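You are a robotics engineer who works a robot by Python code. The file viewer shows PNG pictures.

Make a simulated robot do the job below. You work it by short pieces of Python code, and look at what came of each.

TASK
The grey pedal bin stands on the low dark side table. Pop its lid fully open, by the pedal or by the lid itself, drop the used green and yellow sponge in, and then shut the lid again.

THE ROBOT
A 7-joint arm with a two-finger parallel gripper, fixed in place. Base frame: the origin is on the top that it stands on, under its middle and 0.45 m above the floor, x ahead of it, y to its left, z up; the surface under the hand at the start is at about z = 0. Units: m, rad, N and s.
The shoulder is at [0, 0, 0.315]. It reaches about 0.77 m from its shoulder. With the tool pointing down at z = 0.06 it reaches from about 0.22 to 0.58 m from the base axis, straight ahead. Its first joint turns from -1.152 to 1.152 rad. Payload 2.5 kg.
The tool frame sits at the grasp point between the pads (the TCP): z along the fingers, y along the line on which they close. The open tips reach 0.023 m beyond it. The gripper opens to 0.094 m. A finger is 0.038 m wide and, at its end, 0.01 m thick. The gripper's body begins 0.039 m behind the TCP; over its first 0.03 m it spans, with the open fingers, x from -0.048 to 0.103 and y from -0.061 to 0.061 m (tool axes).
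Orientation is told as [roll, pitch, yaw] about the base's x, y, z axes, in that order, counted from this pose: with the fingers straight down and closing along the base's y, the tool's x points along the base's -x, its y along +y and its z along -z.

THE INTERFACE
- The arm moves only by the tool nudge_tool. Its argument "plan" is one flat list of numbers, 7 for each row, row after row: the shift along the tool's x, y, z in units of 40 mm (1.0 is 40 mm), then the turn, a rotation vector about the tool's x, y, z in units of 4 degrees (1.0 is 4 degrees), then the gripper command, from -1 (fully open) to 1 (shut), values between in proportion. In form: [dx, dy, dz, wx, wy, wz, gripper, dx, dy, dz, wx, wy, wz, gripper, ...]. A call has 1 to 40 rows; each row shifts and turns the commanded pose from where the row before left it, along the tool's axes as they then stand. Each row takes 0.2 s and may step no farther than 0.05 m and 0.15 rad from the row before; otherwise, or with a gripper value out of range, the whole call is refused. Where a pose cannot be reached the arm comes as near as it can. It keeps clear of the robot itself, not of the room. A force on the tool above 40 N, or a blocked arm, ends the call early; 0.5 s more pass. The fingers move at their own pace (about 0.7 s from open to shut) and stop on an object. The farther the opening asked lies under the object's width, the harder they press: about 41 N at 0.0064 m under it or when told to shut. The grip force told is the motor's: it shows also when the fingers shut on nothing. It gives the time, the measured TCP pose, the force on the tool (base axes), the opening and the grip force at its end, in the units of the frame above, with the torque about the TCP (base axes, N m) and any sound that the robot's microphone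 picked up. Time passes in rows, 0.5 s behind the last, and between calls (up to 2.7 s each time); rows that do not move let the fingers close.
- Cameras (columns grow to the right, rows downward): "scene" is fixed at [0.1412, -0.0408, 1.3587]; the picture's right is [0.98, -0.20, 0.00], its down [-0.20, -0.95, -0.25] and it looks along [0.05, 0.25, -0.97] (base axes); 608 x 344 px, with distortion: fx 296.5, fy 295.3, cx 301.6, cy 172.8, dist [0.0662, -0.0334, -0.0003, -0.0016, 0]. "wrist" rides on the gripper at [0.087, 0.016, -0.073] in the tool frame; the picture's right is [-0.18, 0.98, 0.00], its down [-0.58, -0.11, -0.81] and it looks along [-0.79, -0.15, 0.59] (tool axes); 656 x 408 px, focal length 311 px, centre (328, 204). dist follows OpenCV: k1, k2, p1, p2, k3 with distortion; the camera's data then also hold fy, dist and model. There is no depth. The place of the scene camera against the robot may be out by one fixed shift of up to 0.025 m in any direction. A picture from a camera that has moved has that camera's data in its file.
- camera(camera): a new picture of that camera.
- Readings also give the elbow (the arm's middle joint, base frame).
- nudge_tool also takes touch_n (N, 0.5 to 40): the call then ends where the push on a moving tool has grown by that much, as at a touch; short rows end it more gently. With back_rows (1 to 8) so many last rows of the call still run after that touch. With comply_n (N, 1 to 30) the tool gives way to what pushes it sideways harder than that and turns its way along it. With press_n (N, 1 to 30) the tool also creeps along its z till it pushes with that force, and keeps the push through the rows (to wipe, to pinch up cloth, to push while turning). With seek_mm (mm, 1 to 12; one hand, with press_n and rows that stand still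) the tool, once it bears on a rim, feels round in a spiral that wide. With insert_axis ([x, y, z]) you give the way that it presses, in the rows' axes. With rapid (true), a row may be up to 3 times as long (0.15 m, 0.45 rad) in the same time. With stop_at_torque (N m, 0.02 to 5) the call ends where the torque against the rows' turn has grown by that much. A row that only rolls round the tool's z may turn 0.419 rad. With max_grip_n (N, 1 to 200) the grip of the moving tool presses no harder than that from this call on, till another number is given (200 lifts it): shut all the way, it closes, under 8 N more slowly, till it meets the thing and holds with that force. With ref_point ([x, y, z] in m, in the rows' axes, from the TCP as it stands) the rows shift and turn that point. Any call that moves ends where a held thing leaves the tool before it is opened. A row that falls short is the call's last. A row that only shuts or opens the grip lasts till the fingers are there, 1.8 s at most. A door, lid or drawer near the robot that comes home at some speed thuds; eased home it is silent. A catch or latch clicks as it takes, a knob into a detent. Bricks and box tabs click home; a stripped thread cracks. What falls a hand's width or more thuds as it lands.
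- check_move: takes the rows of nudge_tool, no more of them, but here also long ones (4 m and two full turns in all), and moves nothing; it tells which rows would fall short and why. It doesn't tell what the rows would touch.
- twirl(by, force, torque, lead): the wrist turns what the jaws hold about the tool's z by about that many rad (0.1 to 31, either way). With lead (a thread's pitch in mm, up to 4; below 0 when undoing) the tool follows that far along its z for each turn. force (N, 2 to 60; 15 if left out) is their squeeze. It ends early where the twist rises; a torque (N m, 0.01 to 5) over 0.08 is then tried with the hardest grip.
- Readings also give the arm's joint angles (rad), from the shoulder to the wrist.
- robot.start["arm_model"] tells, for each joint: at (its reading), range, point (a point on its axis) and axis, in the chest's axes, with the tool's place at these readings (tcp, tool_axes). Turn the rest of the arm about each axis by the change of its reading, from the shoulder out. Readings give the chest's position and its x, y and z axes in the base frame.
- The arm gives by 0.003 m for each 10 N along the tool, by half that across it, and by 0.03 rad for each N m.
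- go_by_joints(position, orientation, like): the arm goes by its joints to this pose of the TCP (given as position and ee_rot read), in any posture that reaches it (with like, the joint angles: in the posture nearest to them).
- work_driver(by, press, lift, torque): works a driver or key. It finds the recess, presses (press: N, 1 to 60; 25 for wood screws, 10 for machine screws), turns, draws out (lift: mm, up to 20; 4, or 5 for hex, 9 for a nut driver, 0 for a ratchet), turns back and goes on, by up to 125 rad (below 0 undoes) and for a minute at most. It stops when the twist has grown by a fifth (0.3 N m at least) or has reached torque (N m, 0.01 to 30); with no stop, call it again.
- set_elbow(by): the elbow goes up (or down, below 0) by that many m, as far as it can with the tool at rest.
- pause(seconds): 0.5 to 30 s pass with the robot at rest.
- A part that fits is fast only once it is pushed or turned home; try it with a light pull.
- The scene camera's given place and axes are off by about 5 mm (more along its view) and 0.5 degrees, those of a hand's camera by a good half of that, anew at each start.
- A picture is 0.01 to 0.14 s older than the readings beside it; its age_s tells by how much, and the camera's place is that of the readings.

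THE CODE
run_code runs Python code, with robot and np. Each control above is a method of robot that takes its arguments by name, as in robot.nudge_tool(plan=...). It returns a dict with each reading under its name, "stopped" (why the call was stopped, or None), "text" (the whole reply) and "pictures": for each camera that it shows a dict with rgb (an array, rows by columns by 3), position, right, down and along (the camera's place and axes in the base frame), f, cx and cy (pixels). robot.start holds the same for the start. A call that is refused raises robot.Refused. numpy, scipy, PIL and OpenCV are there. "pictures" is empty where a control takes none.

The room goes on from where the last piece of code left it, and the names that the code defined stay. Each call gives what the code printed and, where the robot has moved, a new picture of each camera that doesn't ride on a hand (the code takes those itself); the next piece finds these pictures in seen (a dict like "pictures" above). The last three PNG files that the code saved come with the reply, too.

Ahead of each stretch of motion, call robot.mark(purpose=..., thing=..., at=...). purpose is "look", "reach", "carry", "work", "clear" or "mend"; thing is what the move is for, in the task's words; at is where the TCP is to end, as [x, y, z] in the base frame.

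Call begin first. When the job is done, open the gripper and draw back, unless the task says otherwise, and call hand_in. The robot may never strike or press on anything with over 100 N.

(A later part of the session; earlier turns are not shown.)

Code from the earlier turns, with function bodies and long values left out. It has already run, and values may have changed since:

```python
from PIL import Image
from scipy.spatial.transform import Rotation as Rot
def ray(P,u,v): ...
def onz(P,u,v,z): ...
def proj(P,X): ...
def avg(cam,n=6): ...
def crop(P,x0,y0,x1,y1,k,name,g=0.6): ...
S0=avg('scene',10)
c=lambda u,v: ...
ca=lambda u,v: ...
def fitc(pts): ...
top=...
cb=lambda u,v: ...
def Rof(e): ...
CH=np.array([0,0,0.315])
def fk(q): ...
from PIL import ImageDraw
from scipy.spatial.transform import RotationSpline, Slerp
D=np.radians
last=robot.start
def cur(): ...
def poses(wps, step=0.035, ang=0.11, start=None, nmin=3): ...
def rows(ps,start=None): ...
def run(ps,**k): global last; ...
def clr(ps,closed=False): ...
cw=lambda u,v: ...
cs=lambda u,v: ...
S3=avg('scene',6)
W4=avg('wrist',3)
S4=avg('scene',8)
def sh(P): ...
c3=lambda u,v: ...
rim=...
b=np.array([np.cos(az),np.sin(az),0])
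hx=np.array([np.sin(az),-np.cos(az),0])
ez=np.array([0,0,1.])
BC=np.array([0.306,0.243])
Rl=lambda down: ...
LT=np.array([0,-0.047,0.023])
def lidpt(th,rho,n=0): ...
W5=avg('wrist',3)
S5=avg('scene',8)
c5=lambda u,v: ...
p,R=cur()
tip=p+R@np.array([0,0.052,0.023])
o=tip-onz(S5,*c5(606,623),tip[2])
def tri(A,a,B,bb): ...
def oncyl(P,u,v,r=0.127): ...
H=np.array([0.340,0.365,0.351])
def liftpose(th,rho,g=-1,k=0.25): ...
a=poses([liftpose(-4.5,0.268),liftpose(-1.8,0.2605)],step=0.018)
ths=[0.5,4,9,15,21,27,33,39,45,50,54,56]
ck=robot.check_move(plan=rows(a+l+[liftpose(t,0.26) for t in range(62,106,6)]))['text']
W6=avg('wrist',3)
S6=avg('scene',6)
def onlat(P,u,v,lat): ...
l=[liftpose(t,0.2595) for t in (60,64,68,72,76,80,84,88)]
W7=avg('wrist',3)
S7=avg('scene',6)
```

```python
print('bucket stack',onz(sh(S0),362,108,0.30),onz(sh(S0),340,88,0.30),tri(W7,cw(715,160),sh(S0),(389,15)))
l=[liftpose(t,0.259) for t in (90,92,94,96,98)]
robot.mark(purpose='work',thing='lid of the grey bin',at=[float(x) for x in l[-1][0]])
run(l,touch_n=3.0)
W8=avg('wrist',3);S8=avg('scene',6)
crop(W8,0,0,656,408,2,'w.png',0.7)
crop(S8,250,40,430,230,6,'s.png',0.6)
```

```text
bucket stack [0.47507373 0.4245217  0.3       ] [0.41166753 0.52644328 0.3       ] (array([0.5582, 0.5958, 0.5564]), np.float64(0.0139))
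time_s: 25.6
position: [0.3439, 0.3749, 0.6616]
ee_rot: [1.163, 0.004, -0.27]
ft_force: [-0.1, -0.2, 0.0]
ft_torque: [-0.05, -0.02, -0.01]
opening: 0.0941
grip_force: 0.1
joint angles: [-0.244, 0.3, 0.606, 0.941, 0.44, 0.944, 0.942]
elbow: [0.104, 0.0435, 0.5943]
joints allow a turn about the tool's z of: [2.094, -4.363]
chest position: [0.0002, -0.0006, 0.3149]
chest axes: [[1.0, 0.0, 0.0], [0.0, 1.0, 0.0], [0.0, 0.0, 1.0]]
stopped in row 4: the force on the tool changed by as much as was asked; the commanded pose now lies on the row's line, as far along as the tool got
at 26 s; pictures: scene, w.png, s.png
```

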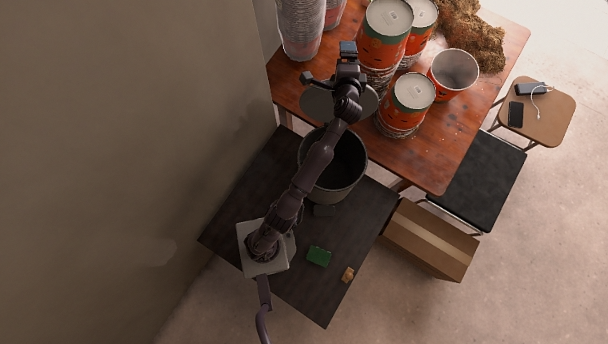

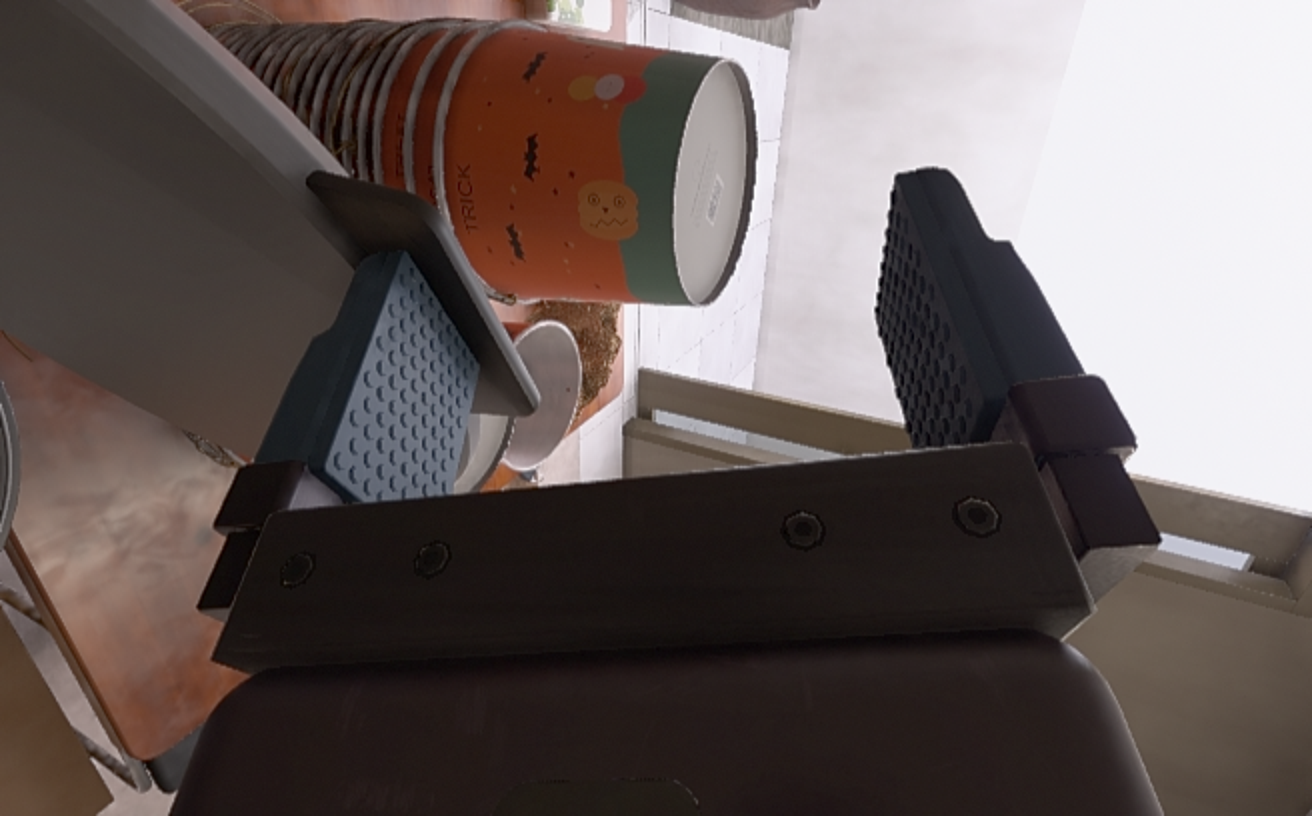

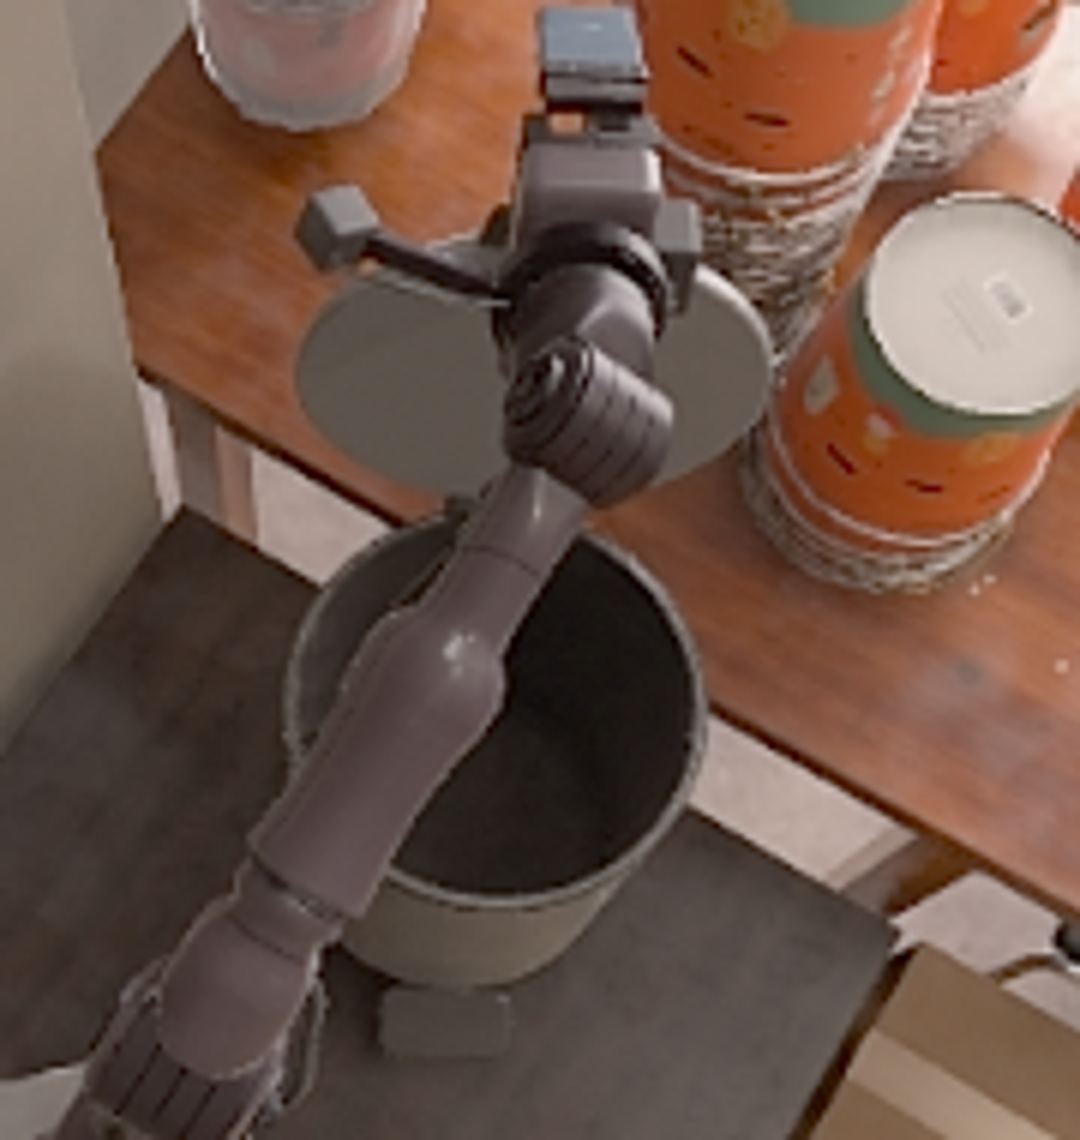

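```python
A=crop(W7,140,60,300,230,5,None,0.55);B=crop(W8,140,60,300,230,5,None,0.55)
im=Image.new('RGB',(1600,850));im.paste(A,(0,0));im.paste(B,(800,0));im.save('w.png')
print(onlat(W7,*cw(318,175),-0.038),onlat(W7,*cw(537,415),0.035))
print(onlat(W8,*cw(307,181),-0.038),onlat(W8,*cw(531,415),0.035))
p,R=cur();e=p+R@LT-H;print('tip',np.hypot(e@b,e[2]),np.degrees(np.arctan2(e[2],-e@b)))
SP=np.array([0.2035,-0.0915]); aS=np.array([np.cos(D(-35.6)),np.sin(D(-35.6))]); nS=np.array([-aS[1],aS[0]])
q=np.array([onz(W4,*cw(*p),0.028)[:2] for p in [(473,20),(565,325),(590,337),(755,318),(771,295),(752,10)]])
print('along',(q@aS).round(4),'across',(q@nS).round(4))
```

```text
(array([0.3   , 0.3628, 0.6061]), 'rho', np.float64(0.2555), 'th', np.float64(87.1)) (array([0.3718, 0.3488, 0.617 ]), 'rho', np.float64(0.2661), 'th', np.float64(88.5))
(array([0.3057, 0.3834, 0.6048]), 'rho', np.float64(0.254), 'th', np.float64(92.0)) (array([0.3776, 0.3698, 0.6164]), 'rho', np.float64(0.2658), 'th', np.float64(93.2))
tip 0.2586627005622047 92.89296624062736
along [0.1734 0.256  0.2614 0.2617 0.2545 0.182 ] across [0.0113 0.0112 0.0179 0.0698 0.075  0.0748]
at 26 s; pictures: w.png
```

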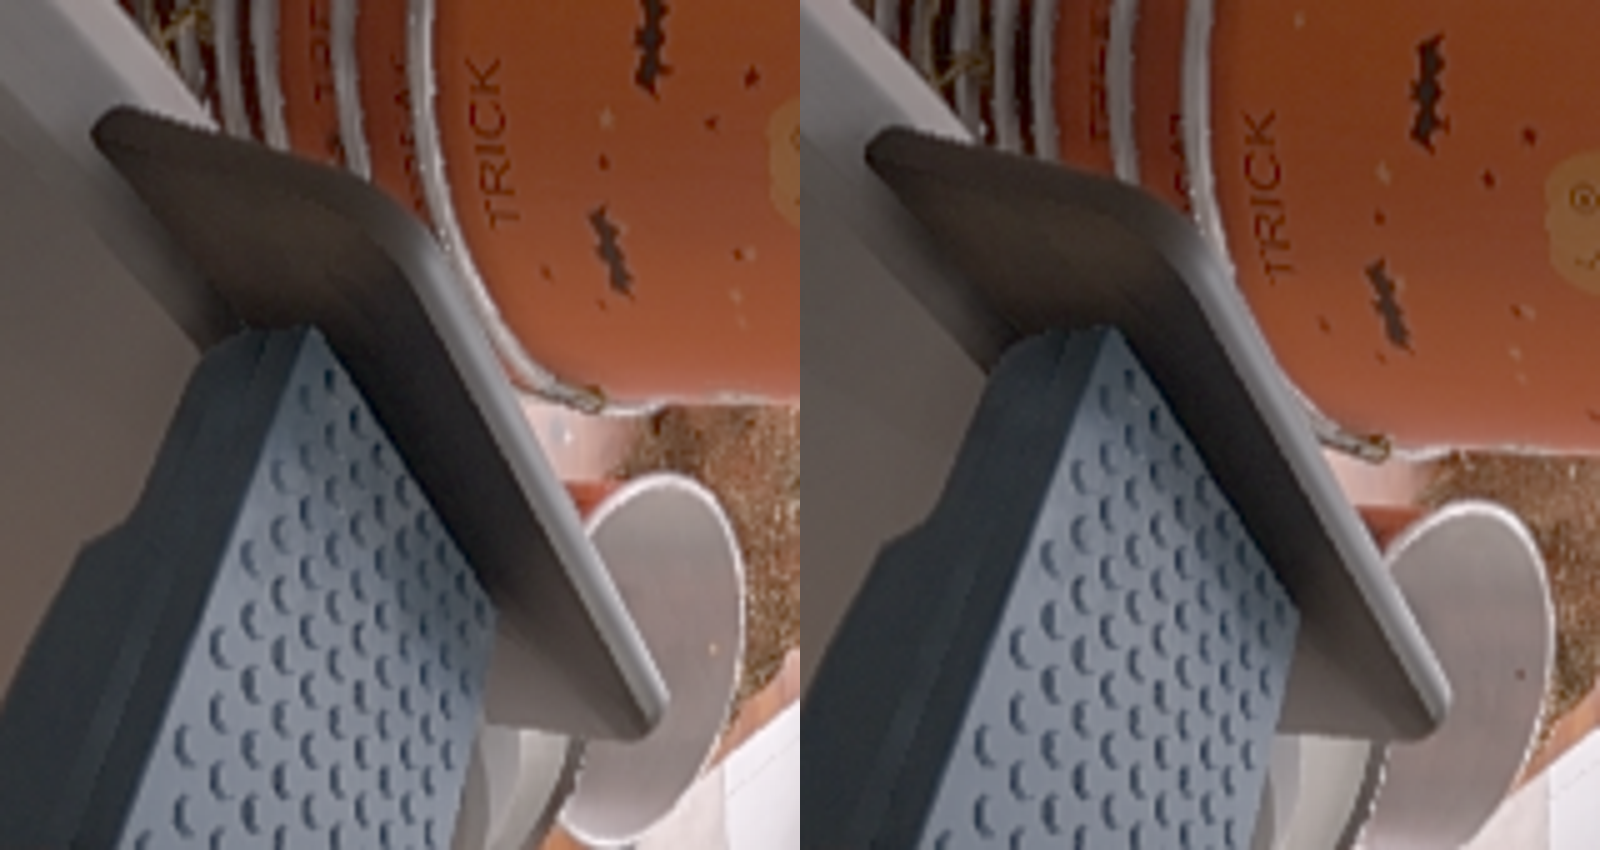

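```python
p,R=cur()
q=p-0.05*b-0.004*ez
robot.mark(purpose='clear',thing='lid of the grey bin',at=[float(x) for x in q])
run(poses([(q,R,-1)],step=0.03))
W9=avg('wrist',3);S9=avg('scene',4)
crop(W9,0,0,656,408,2,'w.png',0.7)
Rg=Rof([0,D(15),D(-35.6)])
sl=Slerp([0,1],Rot.from_matrix([cur()[1],Rg])); M=lambda t:sl(t).as_matrix()
ps=poses([((0.305,0.17,0.585),M(0.2),-1),((0.275,0.02,0.42),M(0.5),-1),((0.24,-0.08,0.22),M(0.85),-1),((0.213,-0.0995,0.085),Rg,-1)],step=0.04)
print(len(ps),clr(ps)); print([np.linalg.norm(p-0.171*R[:,2]-CH).round(3) for p,R,g in ps])
print(robot.check_move(plan=rows(ps+[(np.array([0.202,-0.0917,0.031]),Rg,-1)]))['text'])
```

```text
time_s: 26.9
position: [0.3295, 0.3261, 0.6586]
ee_rot: [1.165, 0.005, -0.27]
ft_force: [-0.7, -0.2, -0.7]
ft_torque: [-0.01, -0.05, -0.03]
opening: 0.0941
grip_force: 0.0
joint angles: [-0.016, 0.124, 0.62, 1.164, 0.709, 0.984, 0.752]
elbow: [0.0581, 0.018, 0.608]
joints allow a turn about the tool's z of: [2.269, -3.84]
chest position: [0.0002, -0.0006, 0.3149]
chest axes: [[1.0, 0.0, 0.0], [0.0, 1.0, 0.0], [0.0, 0.0, 1.0]]
22 [0.203 0.195 0.18  0.163 0.145 0.125 0.102 0.085 0.082 0.091 0.067 0.053
 0.067 0.086 0.105 0.121 0.128 0.134 0.139 0.144 0.145 0.146]
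[np.float64(0.526), np.float64(0.515), np.float64(0.499), np.float64(0.483), np.float64(0.468), np.float64(0.454), np.float64(0.438), np.float64(0.422), np.float64(0.405), np.float64(0.388), np.float64(0.372), np.float64(0.358), np.float64(0.344), np.float64(0.332), np.float64(0.32), np.float64(0.31), np.float64(0.301), np.float64(0.292), np.float64(0.287), np.float64(0.285), np.float64(0.285), np.float64(0.286)]
every row is in reach
at 27 s; pictures: scene, w.png
```

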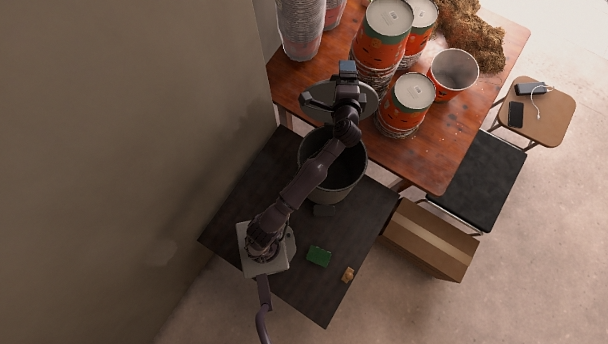

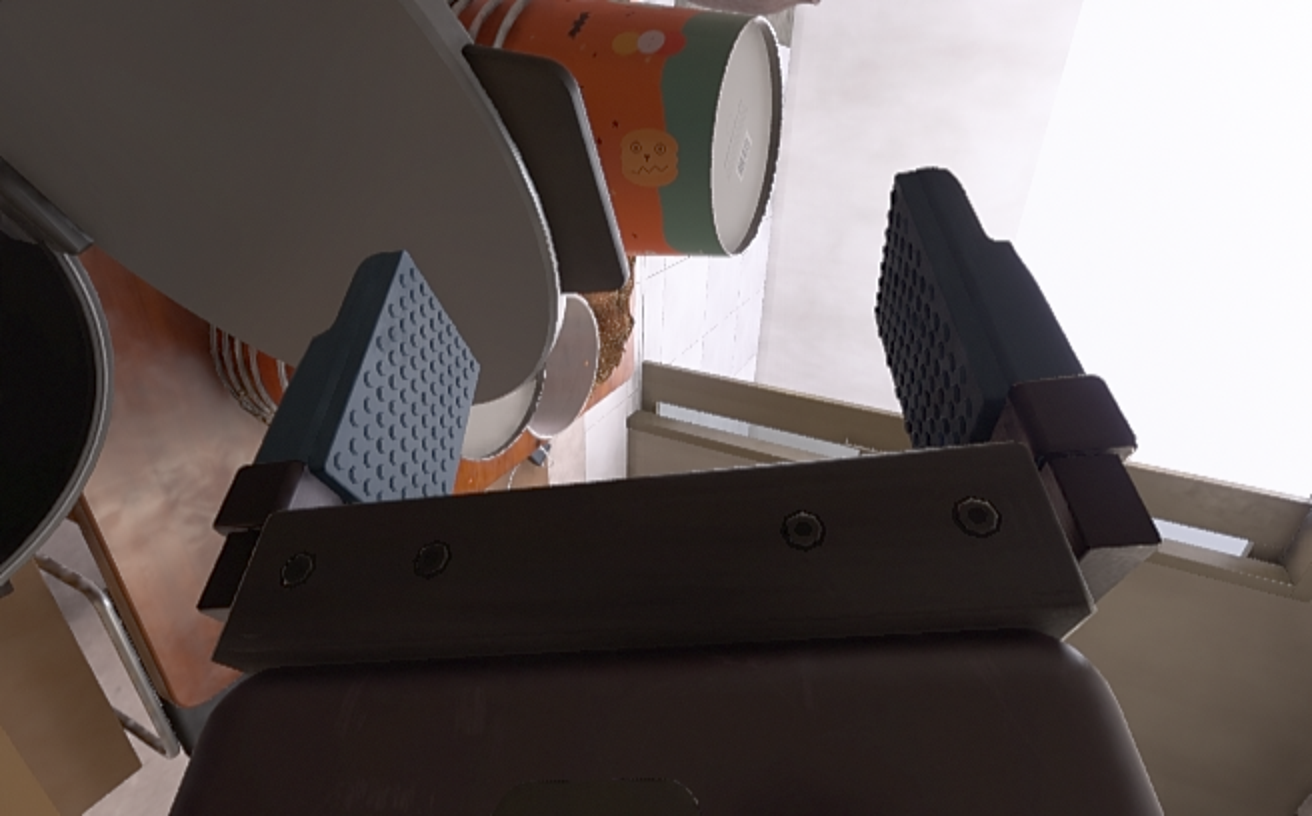

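```python
print('tab',tri(W8,cw(307,181),W9,cw(463,49)),tri(W8,cw(432,228),W9,cw(563,75)),tri(W8,cw(531,413),W9,cw(621,288)))
G=np.array([0.202,-0.0912,0.032])
ps=poses([((0.305,0.17,0.585),M(0.2),-1),((0.275,0.02,0.42),M(0.5),-1),((0.24,-0.08,0.22),M(0.85),-1),((0.213,-0.096,0.09),Rg,-1),(G+[0.002,-0.001,0.01],Rg,-1)],step=0.04)+[(G+[0,0,0.003],Rg,-1),(G,Rg,-1)]
ck=robot.check_move(plan=rows(ps))['text'];print(ck);assert ck.startswith('every')
robot.mark(purpose='reach',thing='green and yellow sponge',at=[float(x) for x in G])
run(ps)
W10=avg('wrist',2);S10=avg('scene',8)
crop(W10,0,0,656,408,2,'w.png',0.7)
crop(S10,250,60,430,290,5,'s.png',0.6)
```

```text
tab (array([0.3164, 0.3908, 0.5873]), np.float64(0.0003)) (array([0.3229, 0.389 , 0.6141]), np.float64(0.003)) (array([0.3873, 0.3724, 0.6098]), np.float64(0.0001))
every row is in reach
time_s: 32.1
position: [0.2042, -0.0947, 0.0351]
ee_rot: [-0.005, 0.255, -0.618]
ft_force: [0.2, 1.0, 0.1]
ft_torque: [0.0, 0.02, 0.03]
opening: 0.0941
grip_force: 0.1
joint angles: [0.454, 0.82, -0.005, 2.311, 0.152, 0.267, 0.01]
elbow: [0.212, -0.1036, 0.5013]
joints allow a turn about the tool's z of: [4.014, -4.189]
chest position: [0.0002, -0.0006, 0.3149]
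chest axes: [[1.0, 0.0, 0.0], [0.0, 1.0, 0.0], [0.0, 0.0, 1.0]]
at 32 s; pictures: scene, w.png, s.png
```

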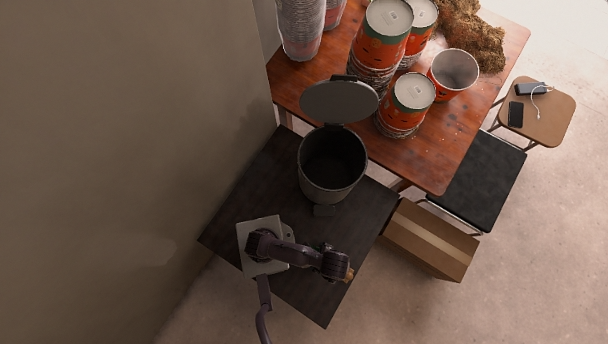

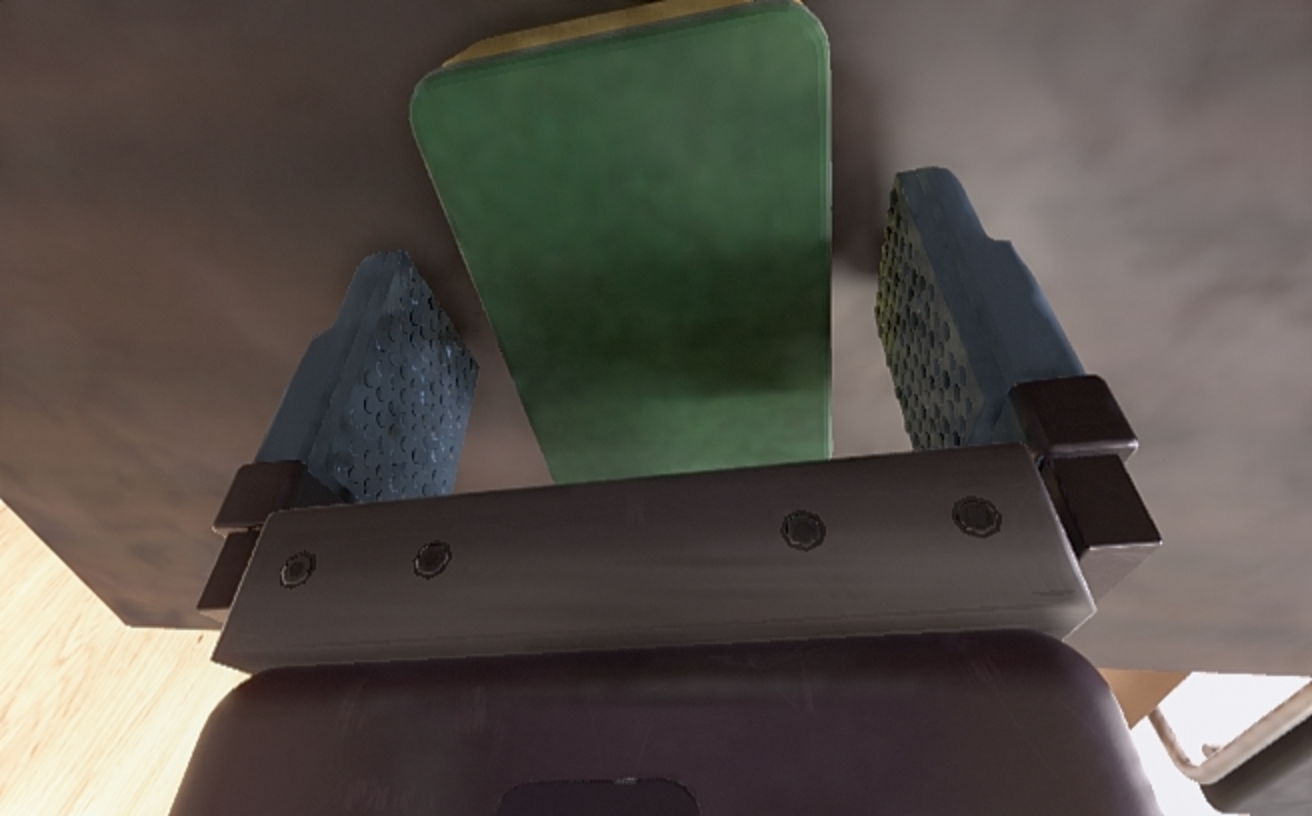

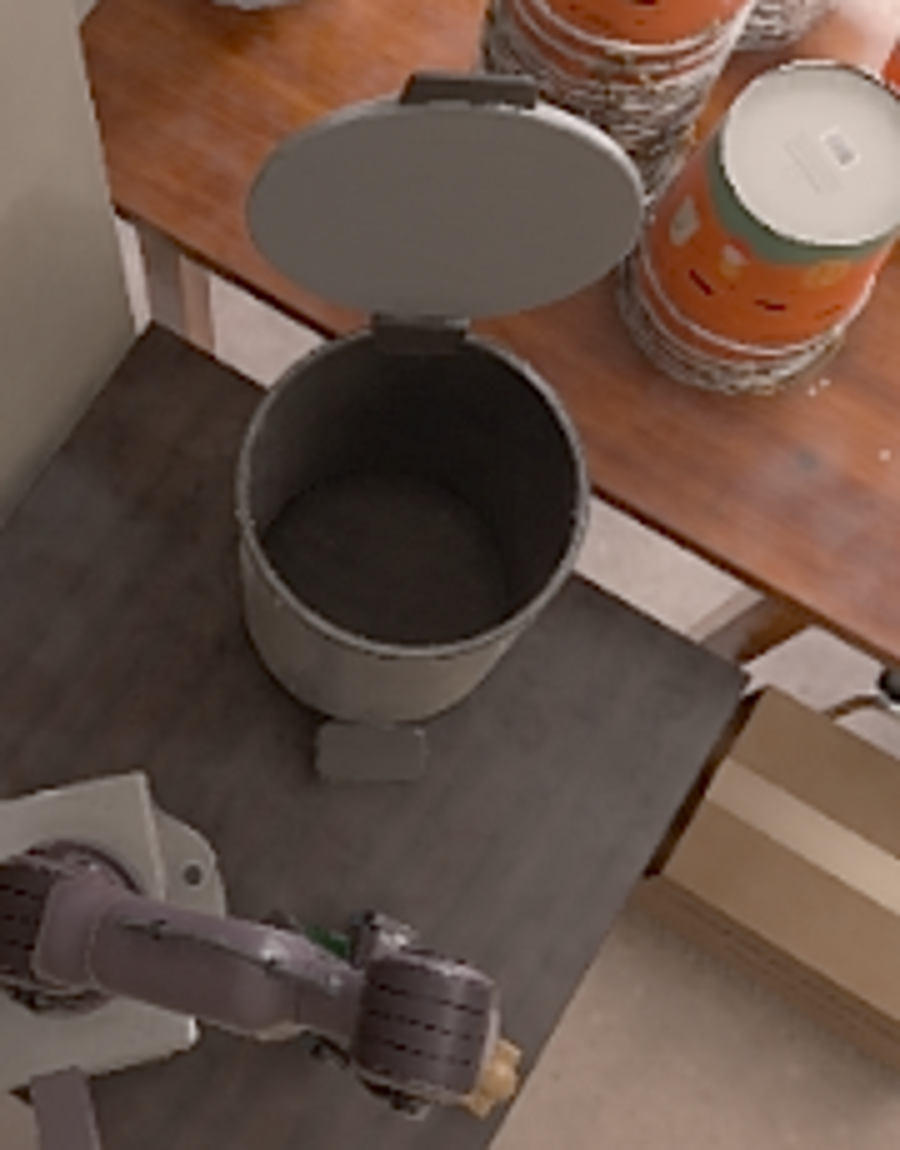

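```python
p,R=cur()
robot.mark(purpose='reach',thing='green and yellow sponge',at=[float(x) for x in p])
run([(p,R,1)],max_grip_n=14)
W11=avg('wrist',1);crop(W11,0,0,656,408,2,'w.png',0.7)
Rd=Rof([D(20),0,D(-15.4)])
p,R=cur()
sl=Slerp([0,1],Rot.from_matrix([R,Rd])); M=lambda t:sl(t).as_matrix()
DP=np.array([0.302,0.228,0.385])
ps=poses([(p+[0.008,0.002,0.06],R,1),((0.25,-0.03,0.31),M(0.5),1),((0.277,0.085,0.435),M(0.85),1),((0.294,0.18,0.43),M(1),1),(DP,Rd,1)],step=0.038)
print(len(ps),clr(ps)); print([np.linalg.norm(p-0.171*R[:,2]-CH).round(3) for p,R,g in ps]);print(np.round([p[0] for p in ps],3))
print(robot.check_move(plan=rows(ps))['text'])
```

```text
time_s: 37.0
position: [0.2046, -0.0949, 0.0355]
ee_rot: [-0.005, 0.257, -0.618]
ft_force: [-0.7, 0.3, 1.9]
mean force: [0.03, -0.03, 0.78]
ft_torque: [-0.03, 0.01, -0.03]
opening: 0.0449
grip_force: 8.9
joint angles: [0.452, 0.819, -0.005, 2.309, 0.152, 0.272, 0.01]
elbow: [0.212, -0.1036, 0.5013]
joints allow a turn about the tool's z of: [4.014, -4.189]
chest position: [0.0002, -0.0006, 0.3149]
chest axes: [[1.0, 0.0, 0.0], [0.0, 1.0, 0.0], [0.0, 0.0, 1.0]]
19 [ 0.145  0.143  0.14   0.137  0.131  0.123  0.113  0.101  0.085  0.066
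  0.042  0.023  0.035  0.04   0.026 -0.012 -0.04  -0.057 -0.078]
[np.float64(0.288), np.float64(0.283), np.float64(0.278), np.float64(0.275), np.float64(0.276), np.float64(0.281), np.float64(0.289), np.float64(0.301), np.float64(0.315), np.float64(0.332), np.float64(0.353), np.float64(0.373), np.float64(0.388), np.float64(0.394), np.float64(0.401), np.float64(0.409), np.float64(0.413), np.float64(0.408), np.float64(0.406)]
[[ 0.206 -0.095  0.048]
 [ 0.209 -0.094  0.072]
 [ 0.214 -0.092  0.108]
 [ 0.22  -0.087  0.144]
 [ 0.226 -0.079  0.18 ]
 [ 0.232 -0.069  0.216]
 [ 0.239 -0.056  0.251]
 [ 0.245 -0.042  0.284]
 [ 0.251 -0.028  0.315]
 [ 0.257 -0.009  0.348]
 [ 0.262  0.014  0.384]
 [ 0.268  0.04   0.413]
 [ 0.274  0.069  0.432]
 [ 0.28   0.1    0.435]
 [ 0.287  0.137  0.433]
 [ 0.293  0.174  0.431]
 [ 0.298  0.203  0.417]
 [ 0.301  0.22   0.396]
 [ 0.302  0.228  0.385]]
every row is in reach
at 37 s; pictures: scene, w.png
```

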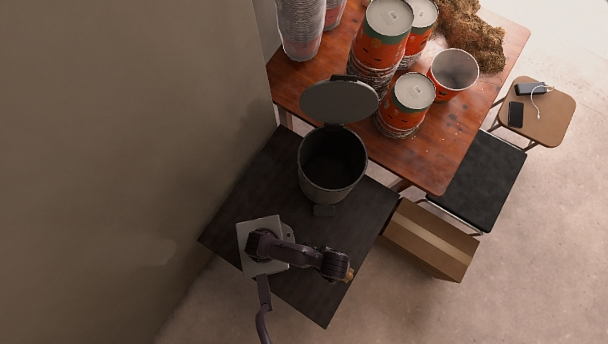

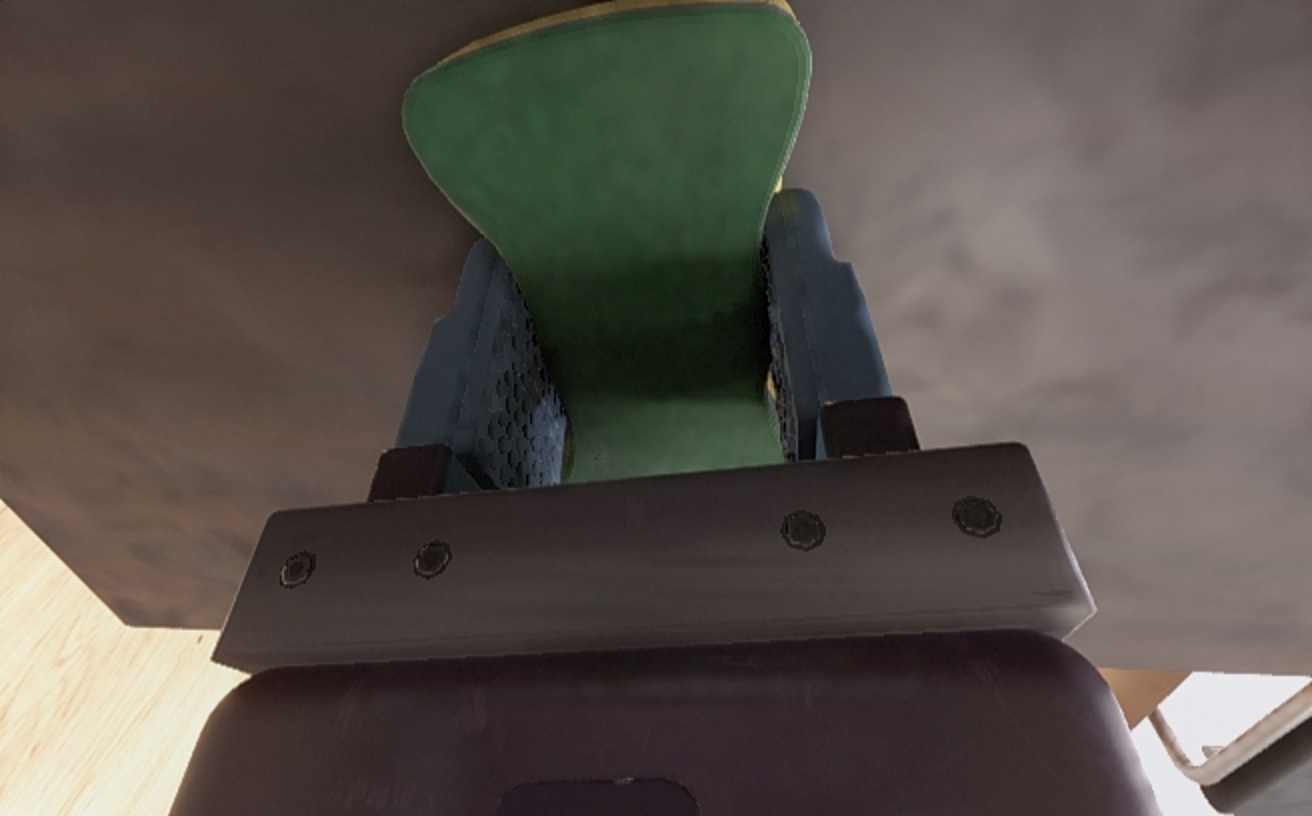

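```python
robot.mark(purpose='carry',thing='green and yellow sponge',at=[float(x) for x in DP])
run(ps)
W12=avg('wrist',2);S12=avg('scene',4)
crop(W12,0,0,656,408,2,'w.png',0.7)
crop(S12,250,60,430,290,5,'s.png',0.6)
```

```text
time_s: 41.3
position: [0.3051, 0.2277, 0.3845]
ee_rot: [0.353, 0.0, -0.274]
ft_force: [-0.2, 0.4, -0.3]
ft_torque: [-0.01, 0.02, 0.01]
opening: 0.0356
grip_force: 11.6
joint angles: [-0.024, 0.056, 0.531, 1.843, 0.248, 1.002, 0.717]
elbow: [0.043, 0.0169, 0.6124]
joints allow a turn about the tool's z of: [2.269, -3.665]
chest position: [0.0002, -0.0006, 0.3149]
chest axes: [[1.0, 0.0, 0.0], [0.0, 1.0, 0.0], [0.0, 0.0, 1.0]]
at 41 s; pictures: scene, w.png, s.png
```

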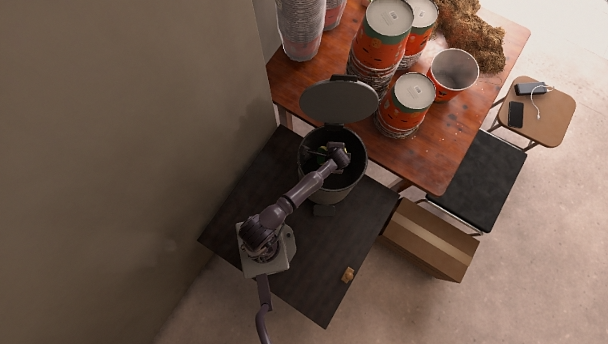

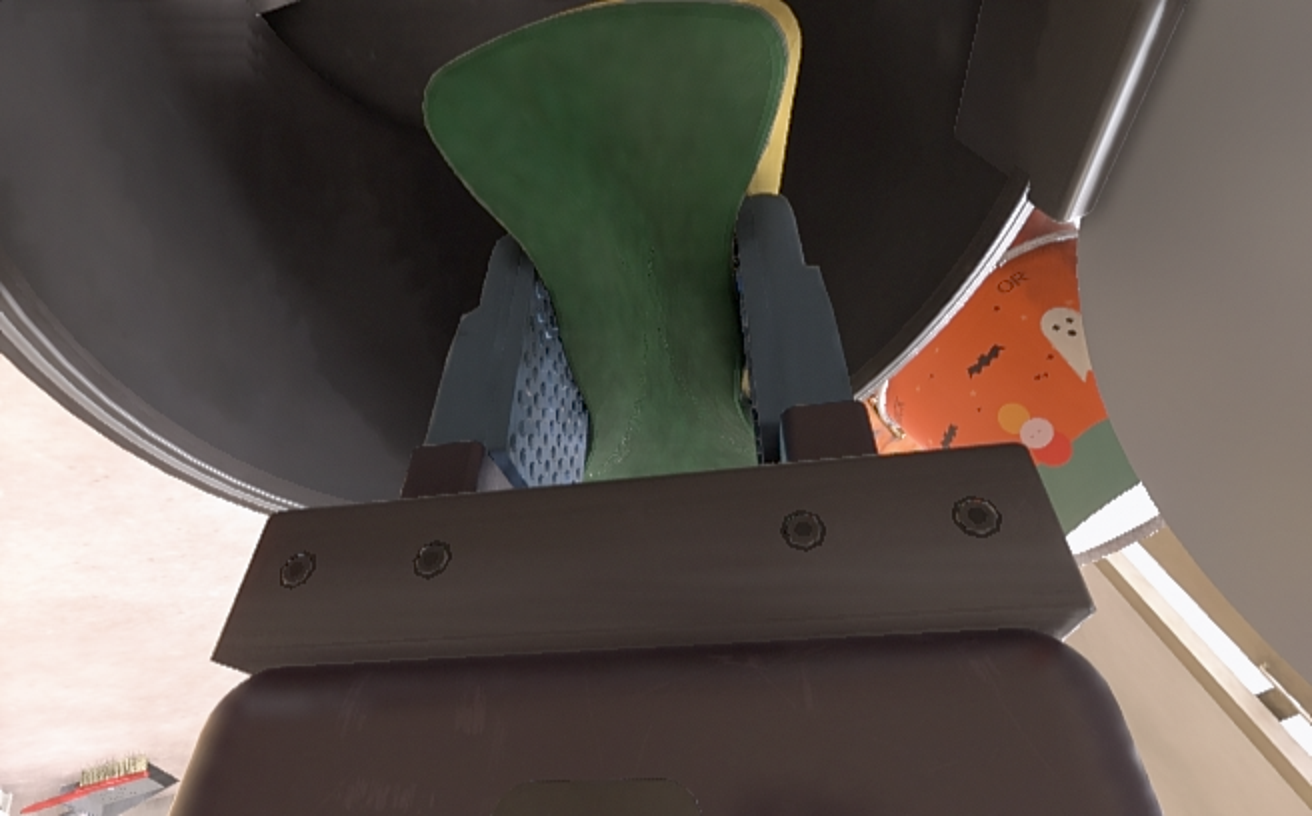

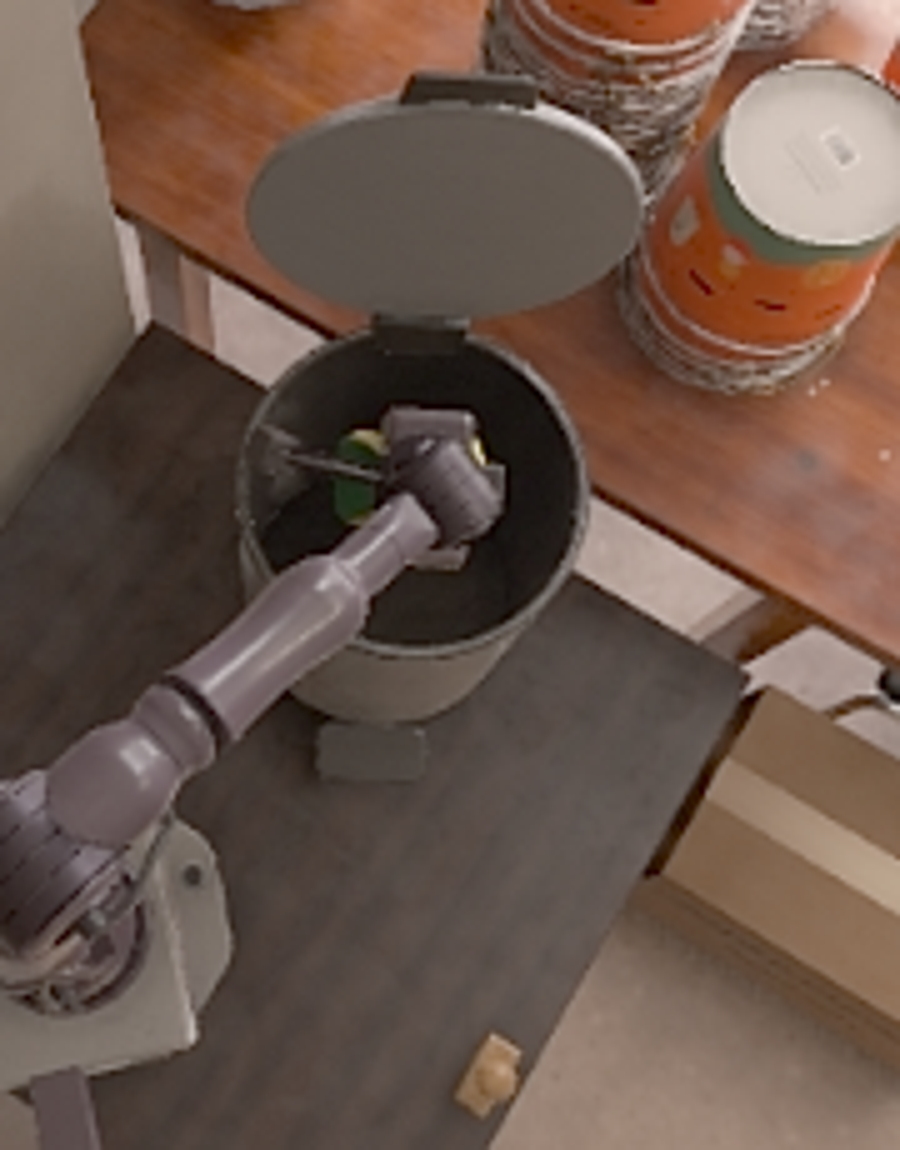

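```python
p,R=cur()
robot.mark(purpose='clear',thing='green and yellow sponge',at=[float(x) for x in p])
run([(p,R,-1)],max_grip_n=200)
W13=avg('wrist',2);S13=avg('scene',4)
crop(W13,0,0,656,408,2,'w.png',0.6)
crop(S13,250,60,430,290,5,'s.png',0.55)
wq=0.055; gq=1-2*wq/0.094
sz=lambda s,z:np.r_[(H+s*b)[:2],z]
up=poses([(sz(-0.10,0.53),Rl(53),gq),(sz(-0.058,0.622),Rl(42),gq),(sz(-0.014,0.634),Rl(40),gq)],step=0.036)
E=sz(0.0175,0.621); T0=E-Rl(40)@np.array([0,wq/2,-0.001])
LT2=np.array([0,-wq/2,0.023]); e=T0+Rl(40)@LT2-H
rho0=np.hypot(e@b,e[2]);th0=np.degrees(np.arctan2(e[2],-e@b));print(T0,rho0,th0)
def closepose(th):
    R=Rl(np.interp(th,[0,70,th0],[0,38,40])); rho=np.interp(th,[25,th0-10],[0.2615,rho0])
    return (lidpt(th,rho)-R@LT2,R,gq)
dn=[closepose(t) for t in np.linspace(th0,0,16)]
print(robot.check_move(plan=rows(up+dn))['text'])
```

```text
time_s: 42.1
position: [0.3049, 0.2273, 0.3845]
ee_rot: [0.353, 0.0, -0.274]
ft_force: [0.0, -0.1, -0.6]
mean force: [0.03, -0.03, -0.37]
ft_torque: [0.01, 0.0, -0.01]
opening: 0.094
grip_force: 0.1
joint angles: [-0.024, 0.054, 0.529, 1.845, 0.25, 1.002, 0.716]
elbow: [0.043, 0.0169, 0.6124]
joints allow a turn about the tool's z of: [2.269, -3.665]
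chest position: [0.0002, -0.0006, 0.3149]
chest axes: [[1.0, 0.0, 0.0], [0.0, 1.0, 0.0], [0.0, 0.0, 1.0]]
heard: thud
[0.34015651 0.36556822 0.59929099] 0.21244131848913514 90.14341350375923
every row is in reach
at 43 s; pictures: scene, w.png, s.png
```

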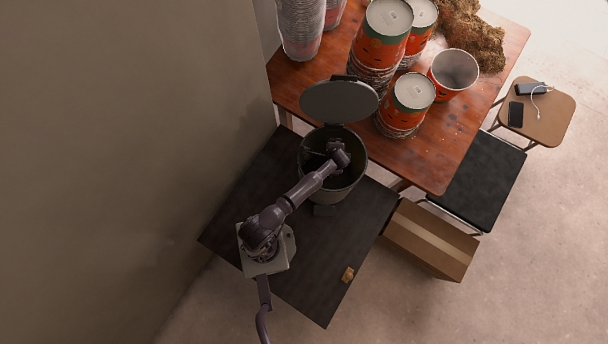

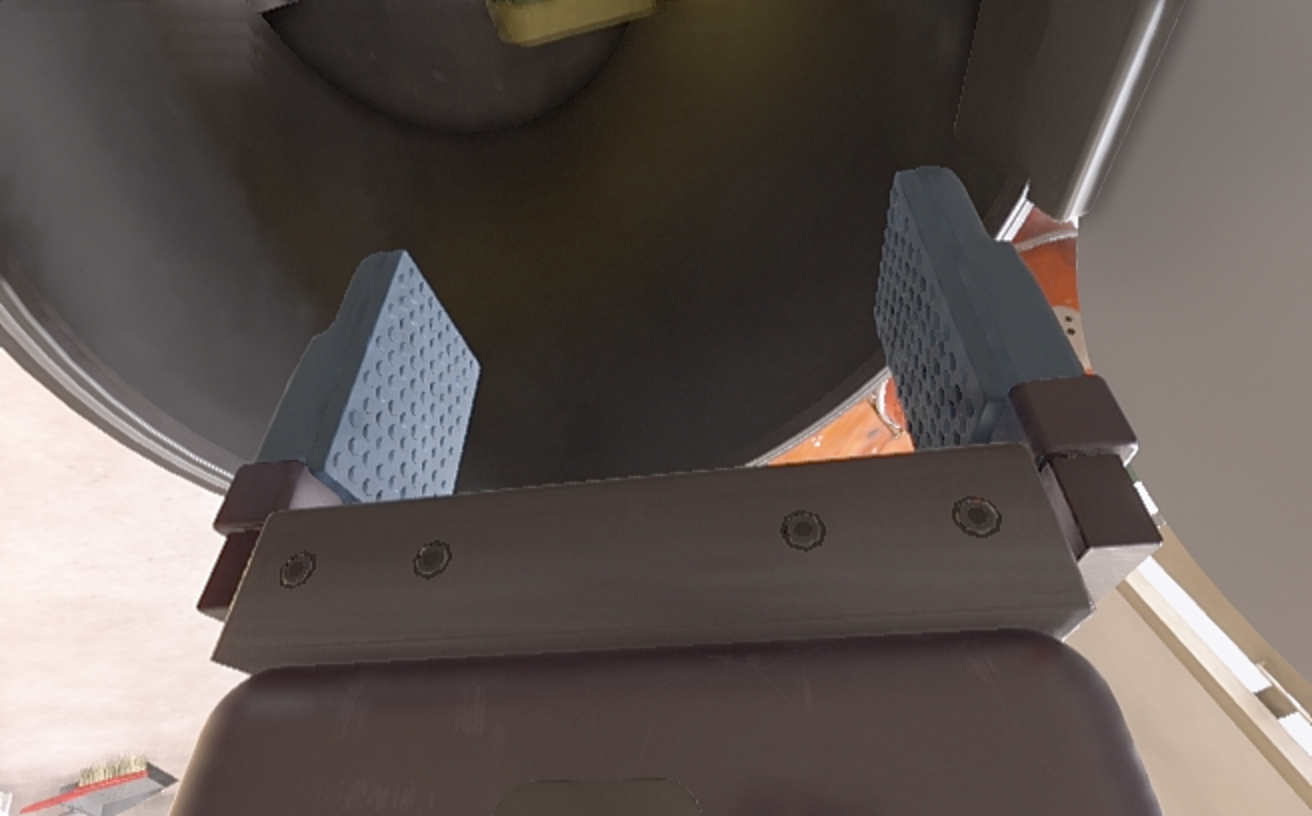

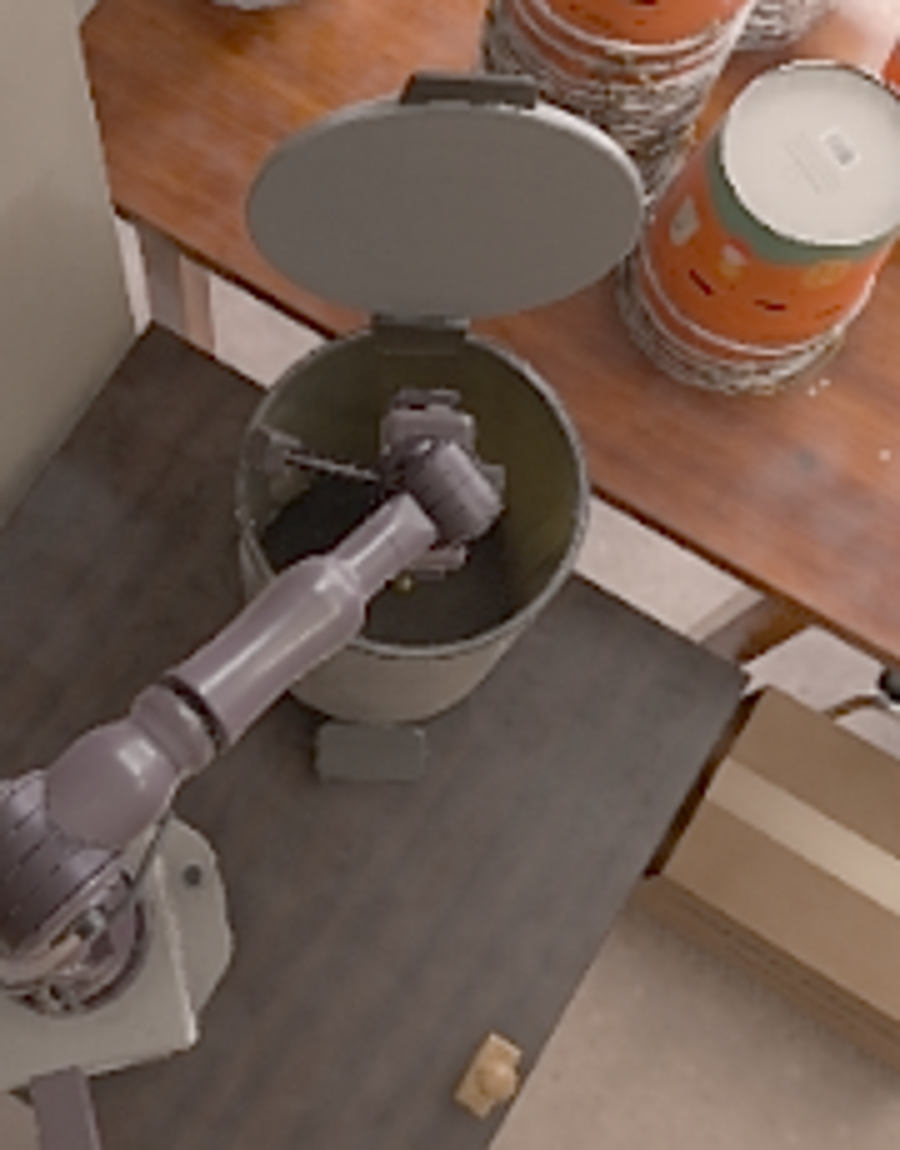

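```python
robot.mark(purpose='reach',thing='lid of the grey bin',at=[float(x) for x in up[-1][0]])
run(up)
W14=avg('wrist',3);S14=avg('scene',4)
im=crop(W14,0,0,656,408,2,None,0.65);d=ImageDraw.Draw(im)
p,R=cur();o=last['opening']/2
X=[E+hx*t for t in(-0.035,0,0.035)]+[p+R@np.array([x,y,0.023]) for x in(-.019,.019) for y in(-o,o)]
for u,v in proj(W14,np.array(X)):
    u=(u+.5)*2;v=(v+.5)*2;d.ellipse([u-3,v-3,u+3,v+3],fill='lime')
im.save('w.png')
crop(S14,250,50,430,280,5,'s.png',0.55)
```

```text
time_s: 45.6
position: [0.333, 0.3519, 0.633]
ee_rot: [0.87, -0.002, -0.27]
ft_force: [-0.1, 0.7, 0.4]
ft_torque: [-0.01, 0.01, -0.02]
opening: 0.0548
grip_force: 0.0
joint angles: [-0.302, 0.325, 0.572, 0.85, 0.229, 1.243, 1.063]
elbow: [0.1071, 0.0519, 0.5928]
joints allow a turn about the tool's z of: [1.92, -4.363]
chest position: [0.0002, -0.0006, 0.3149]
chest axes: [[1.0, 0.0, 0.0], [0.0, 1.0, 0.0], [0.0, 0.0, 1.0]]
at 46 s; pictures: scene, w.png, s.png
```

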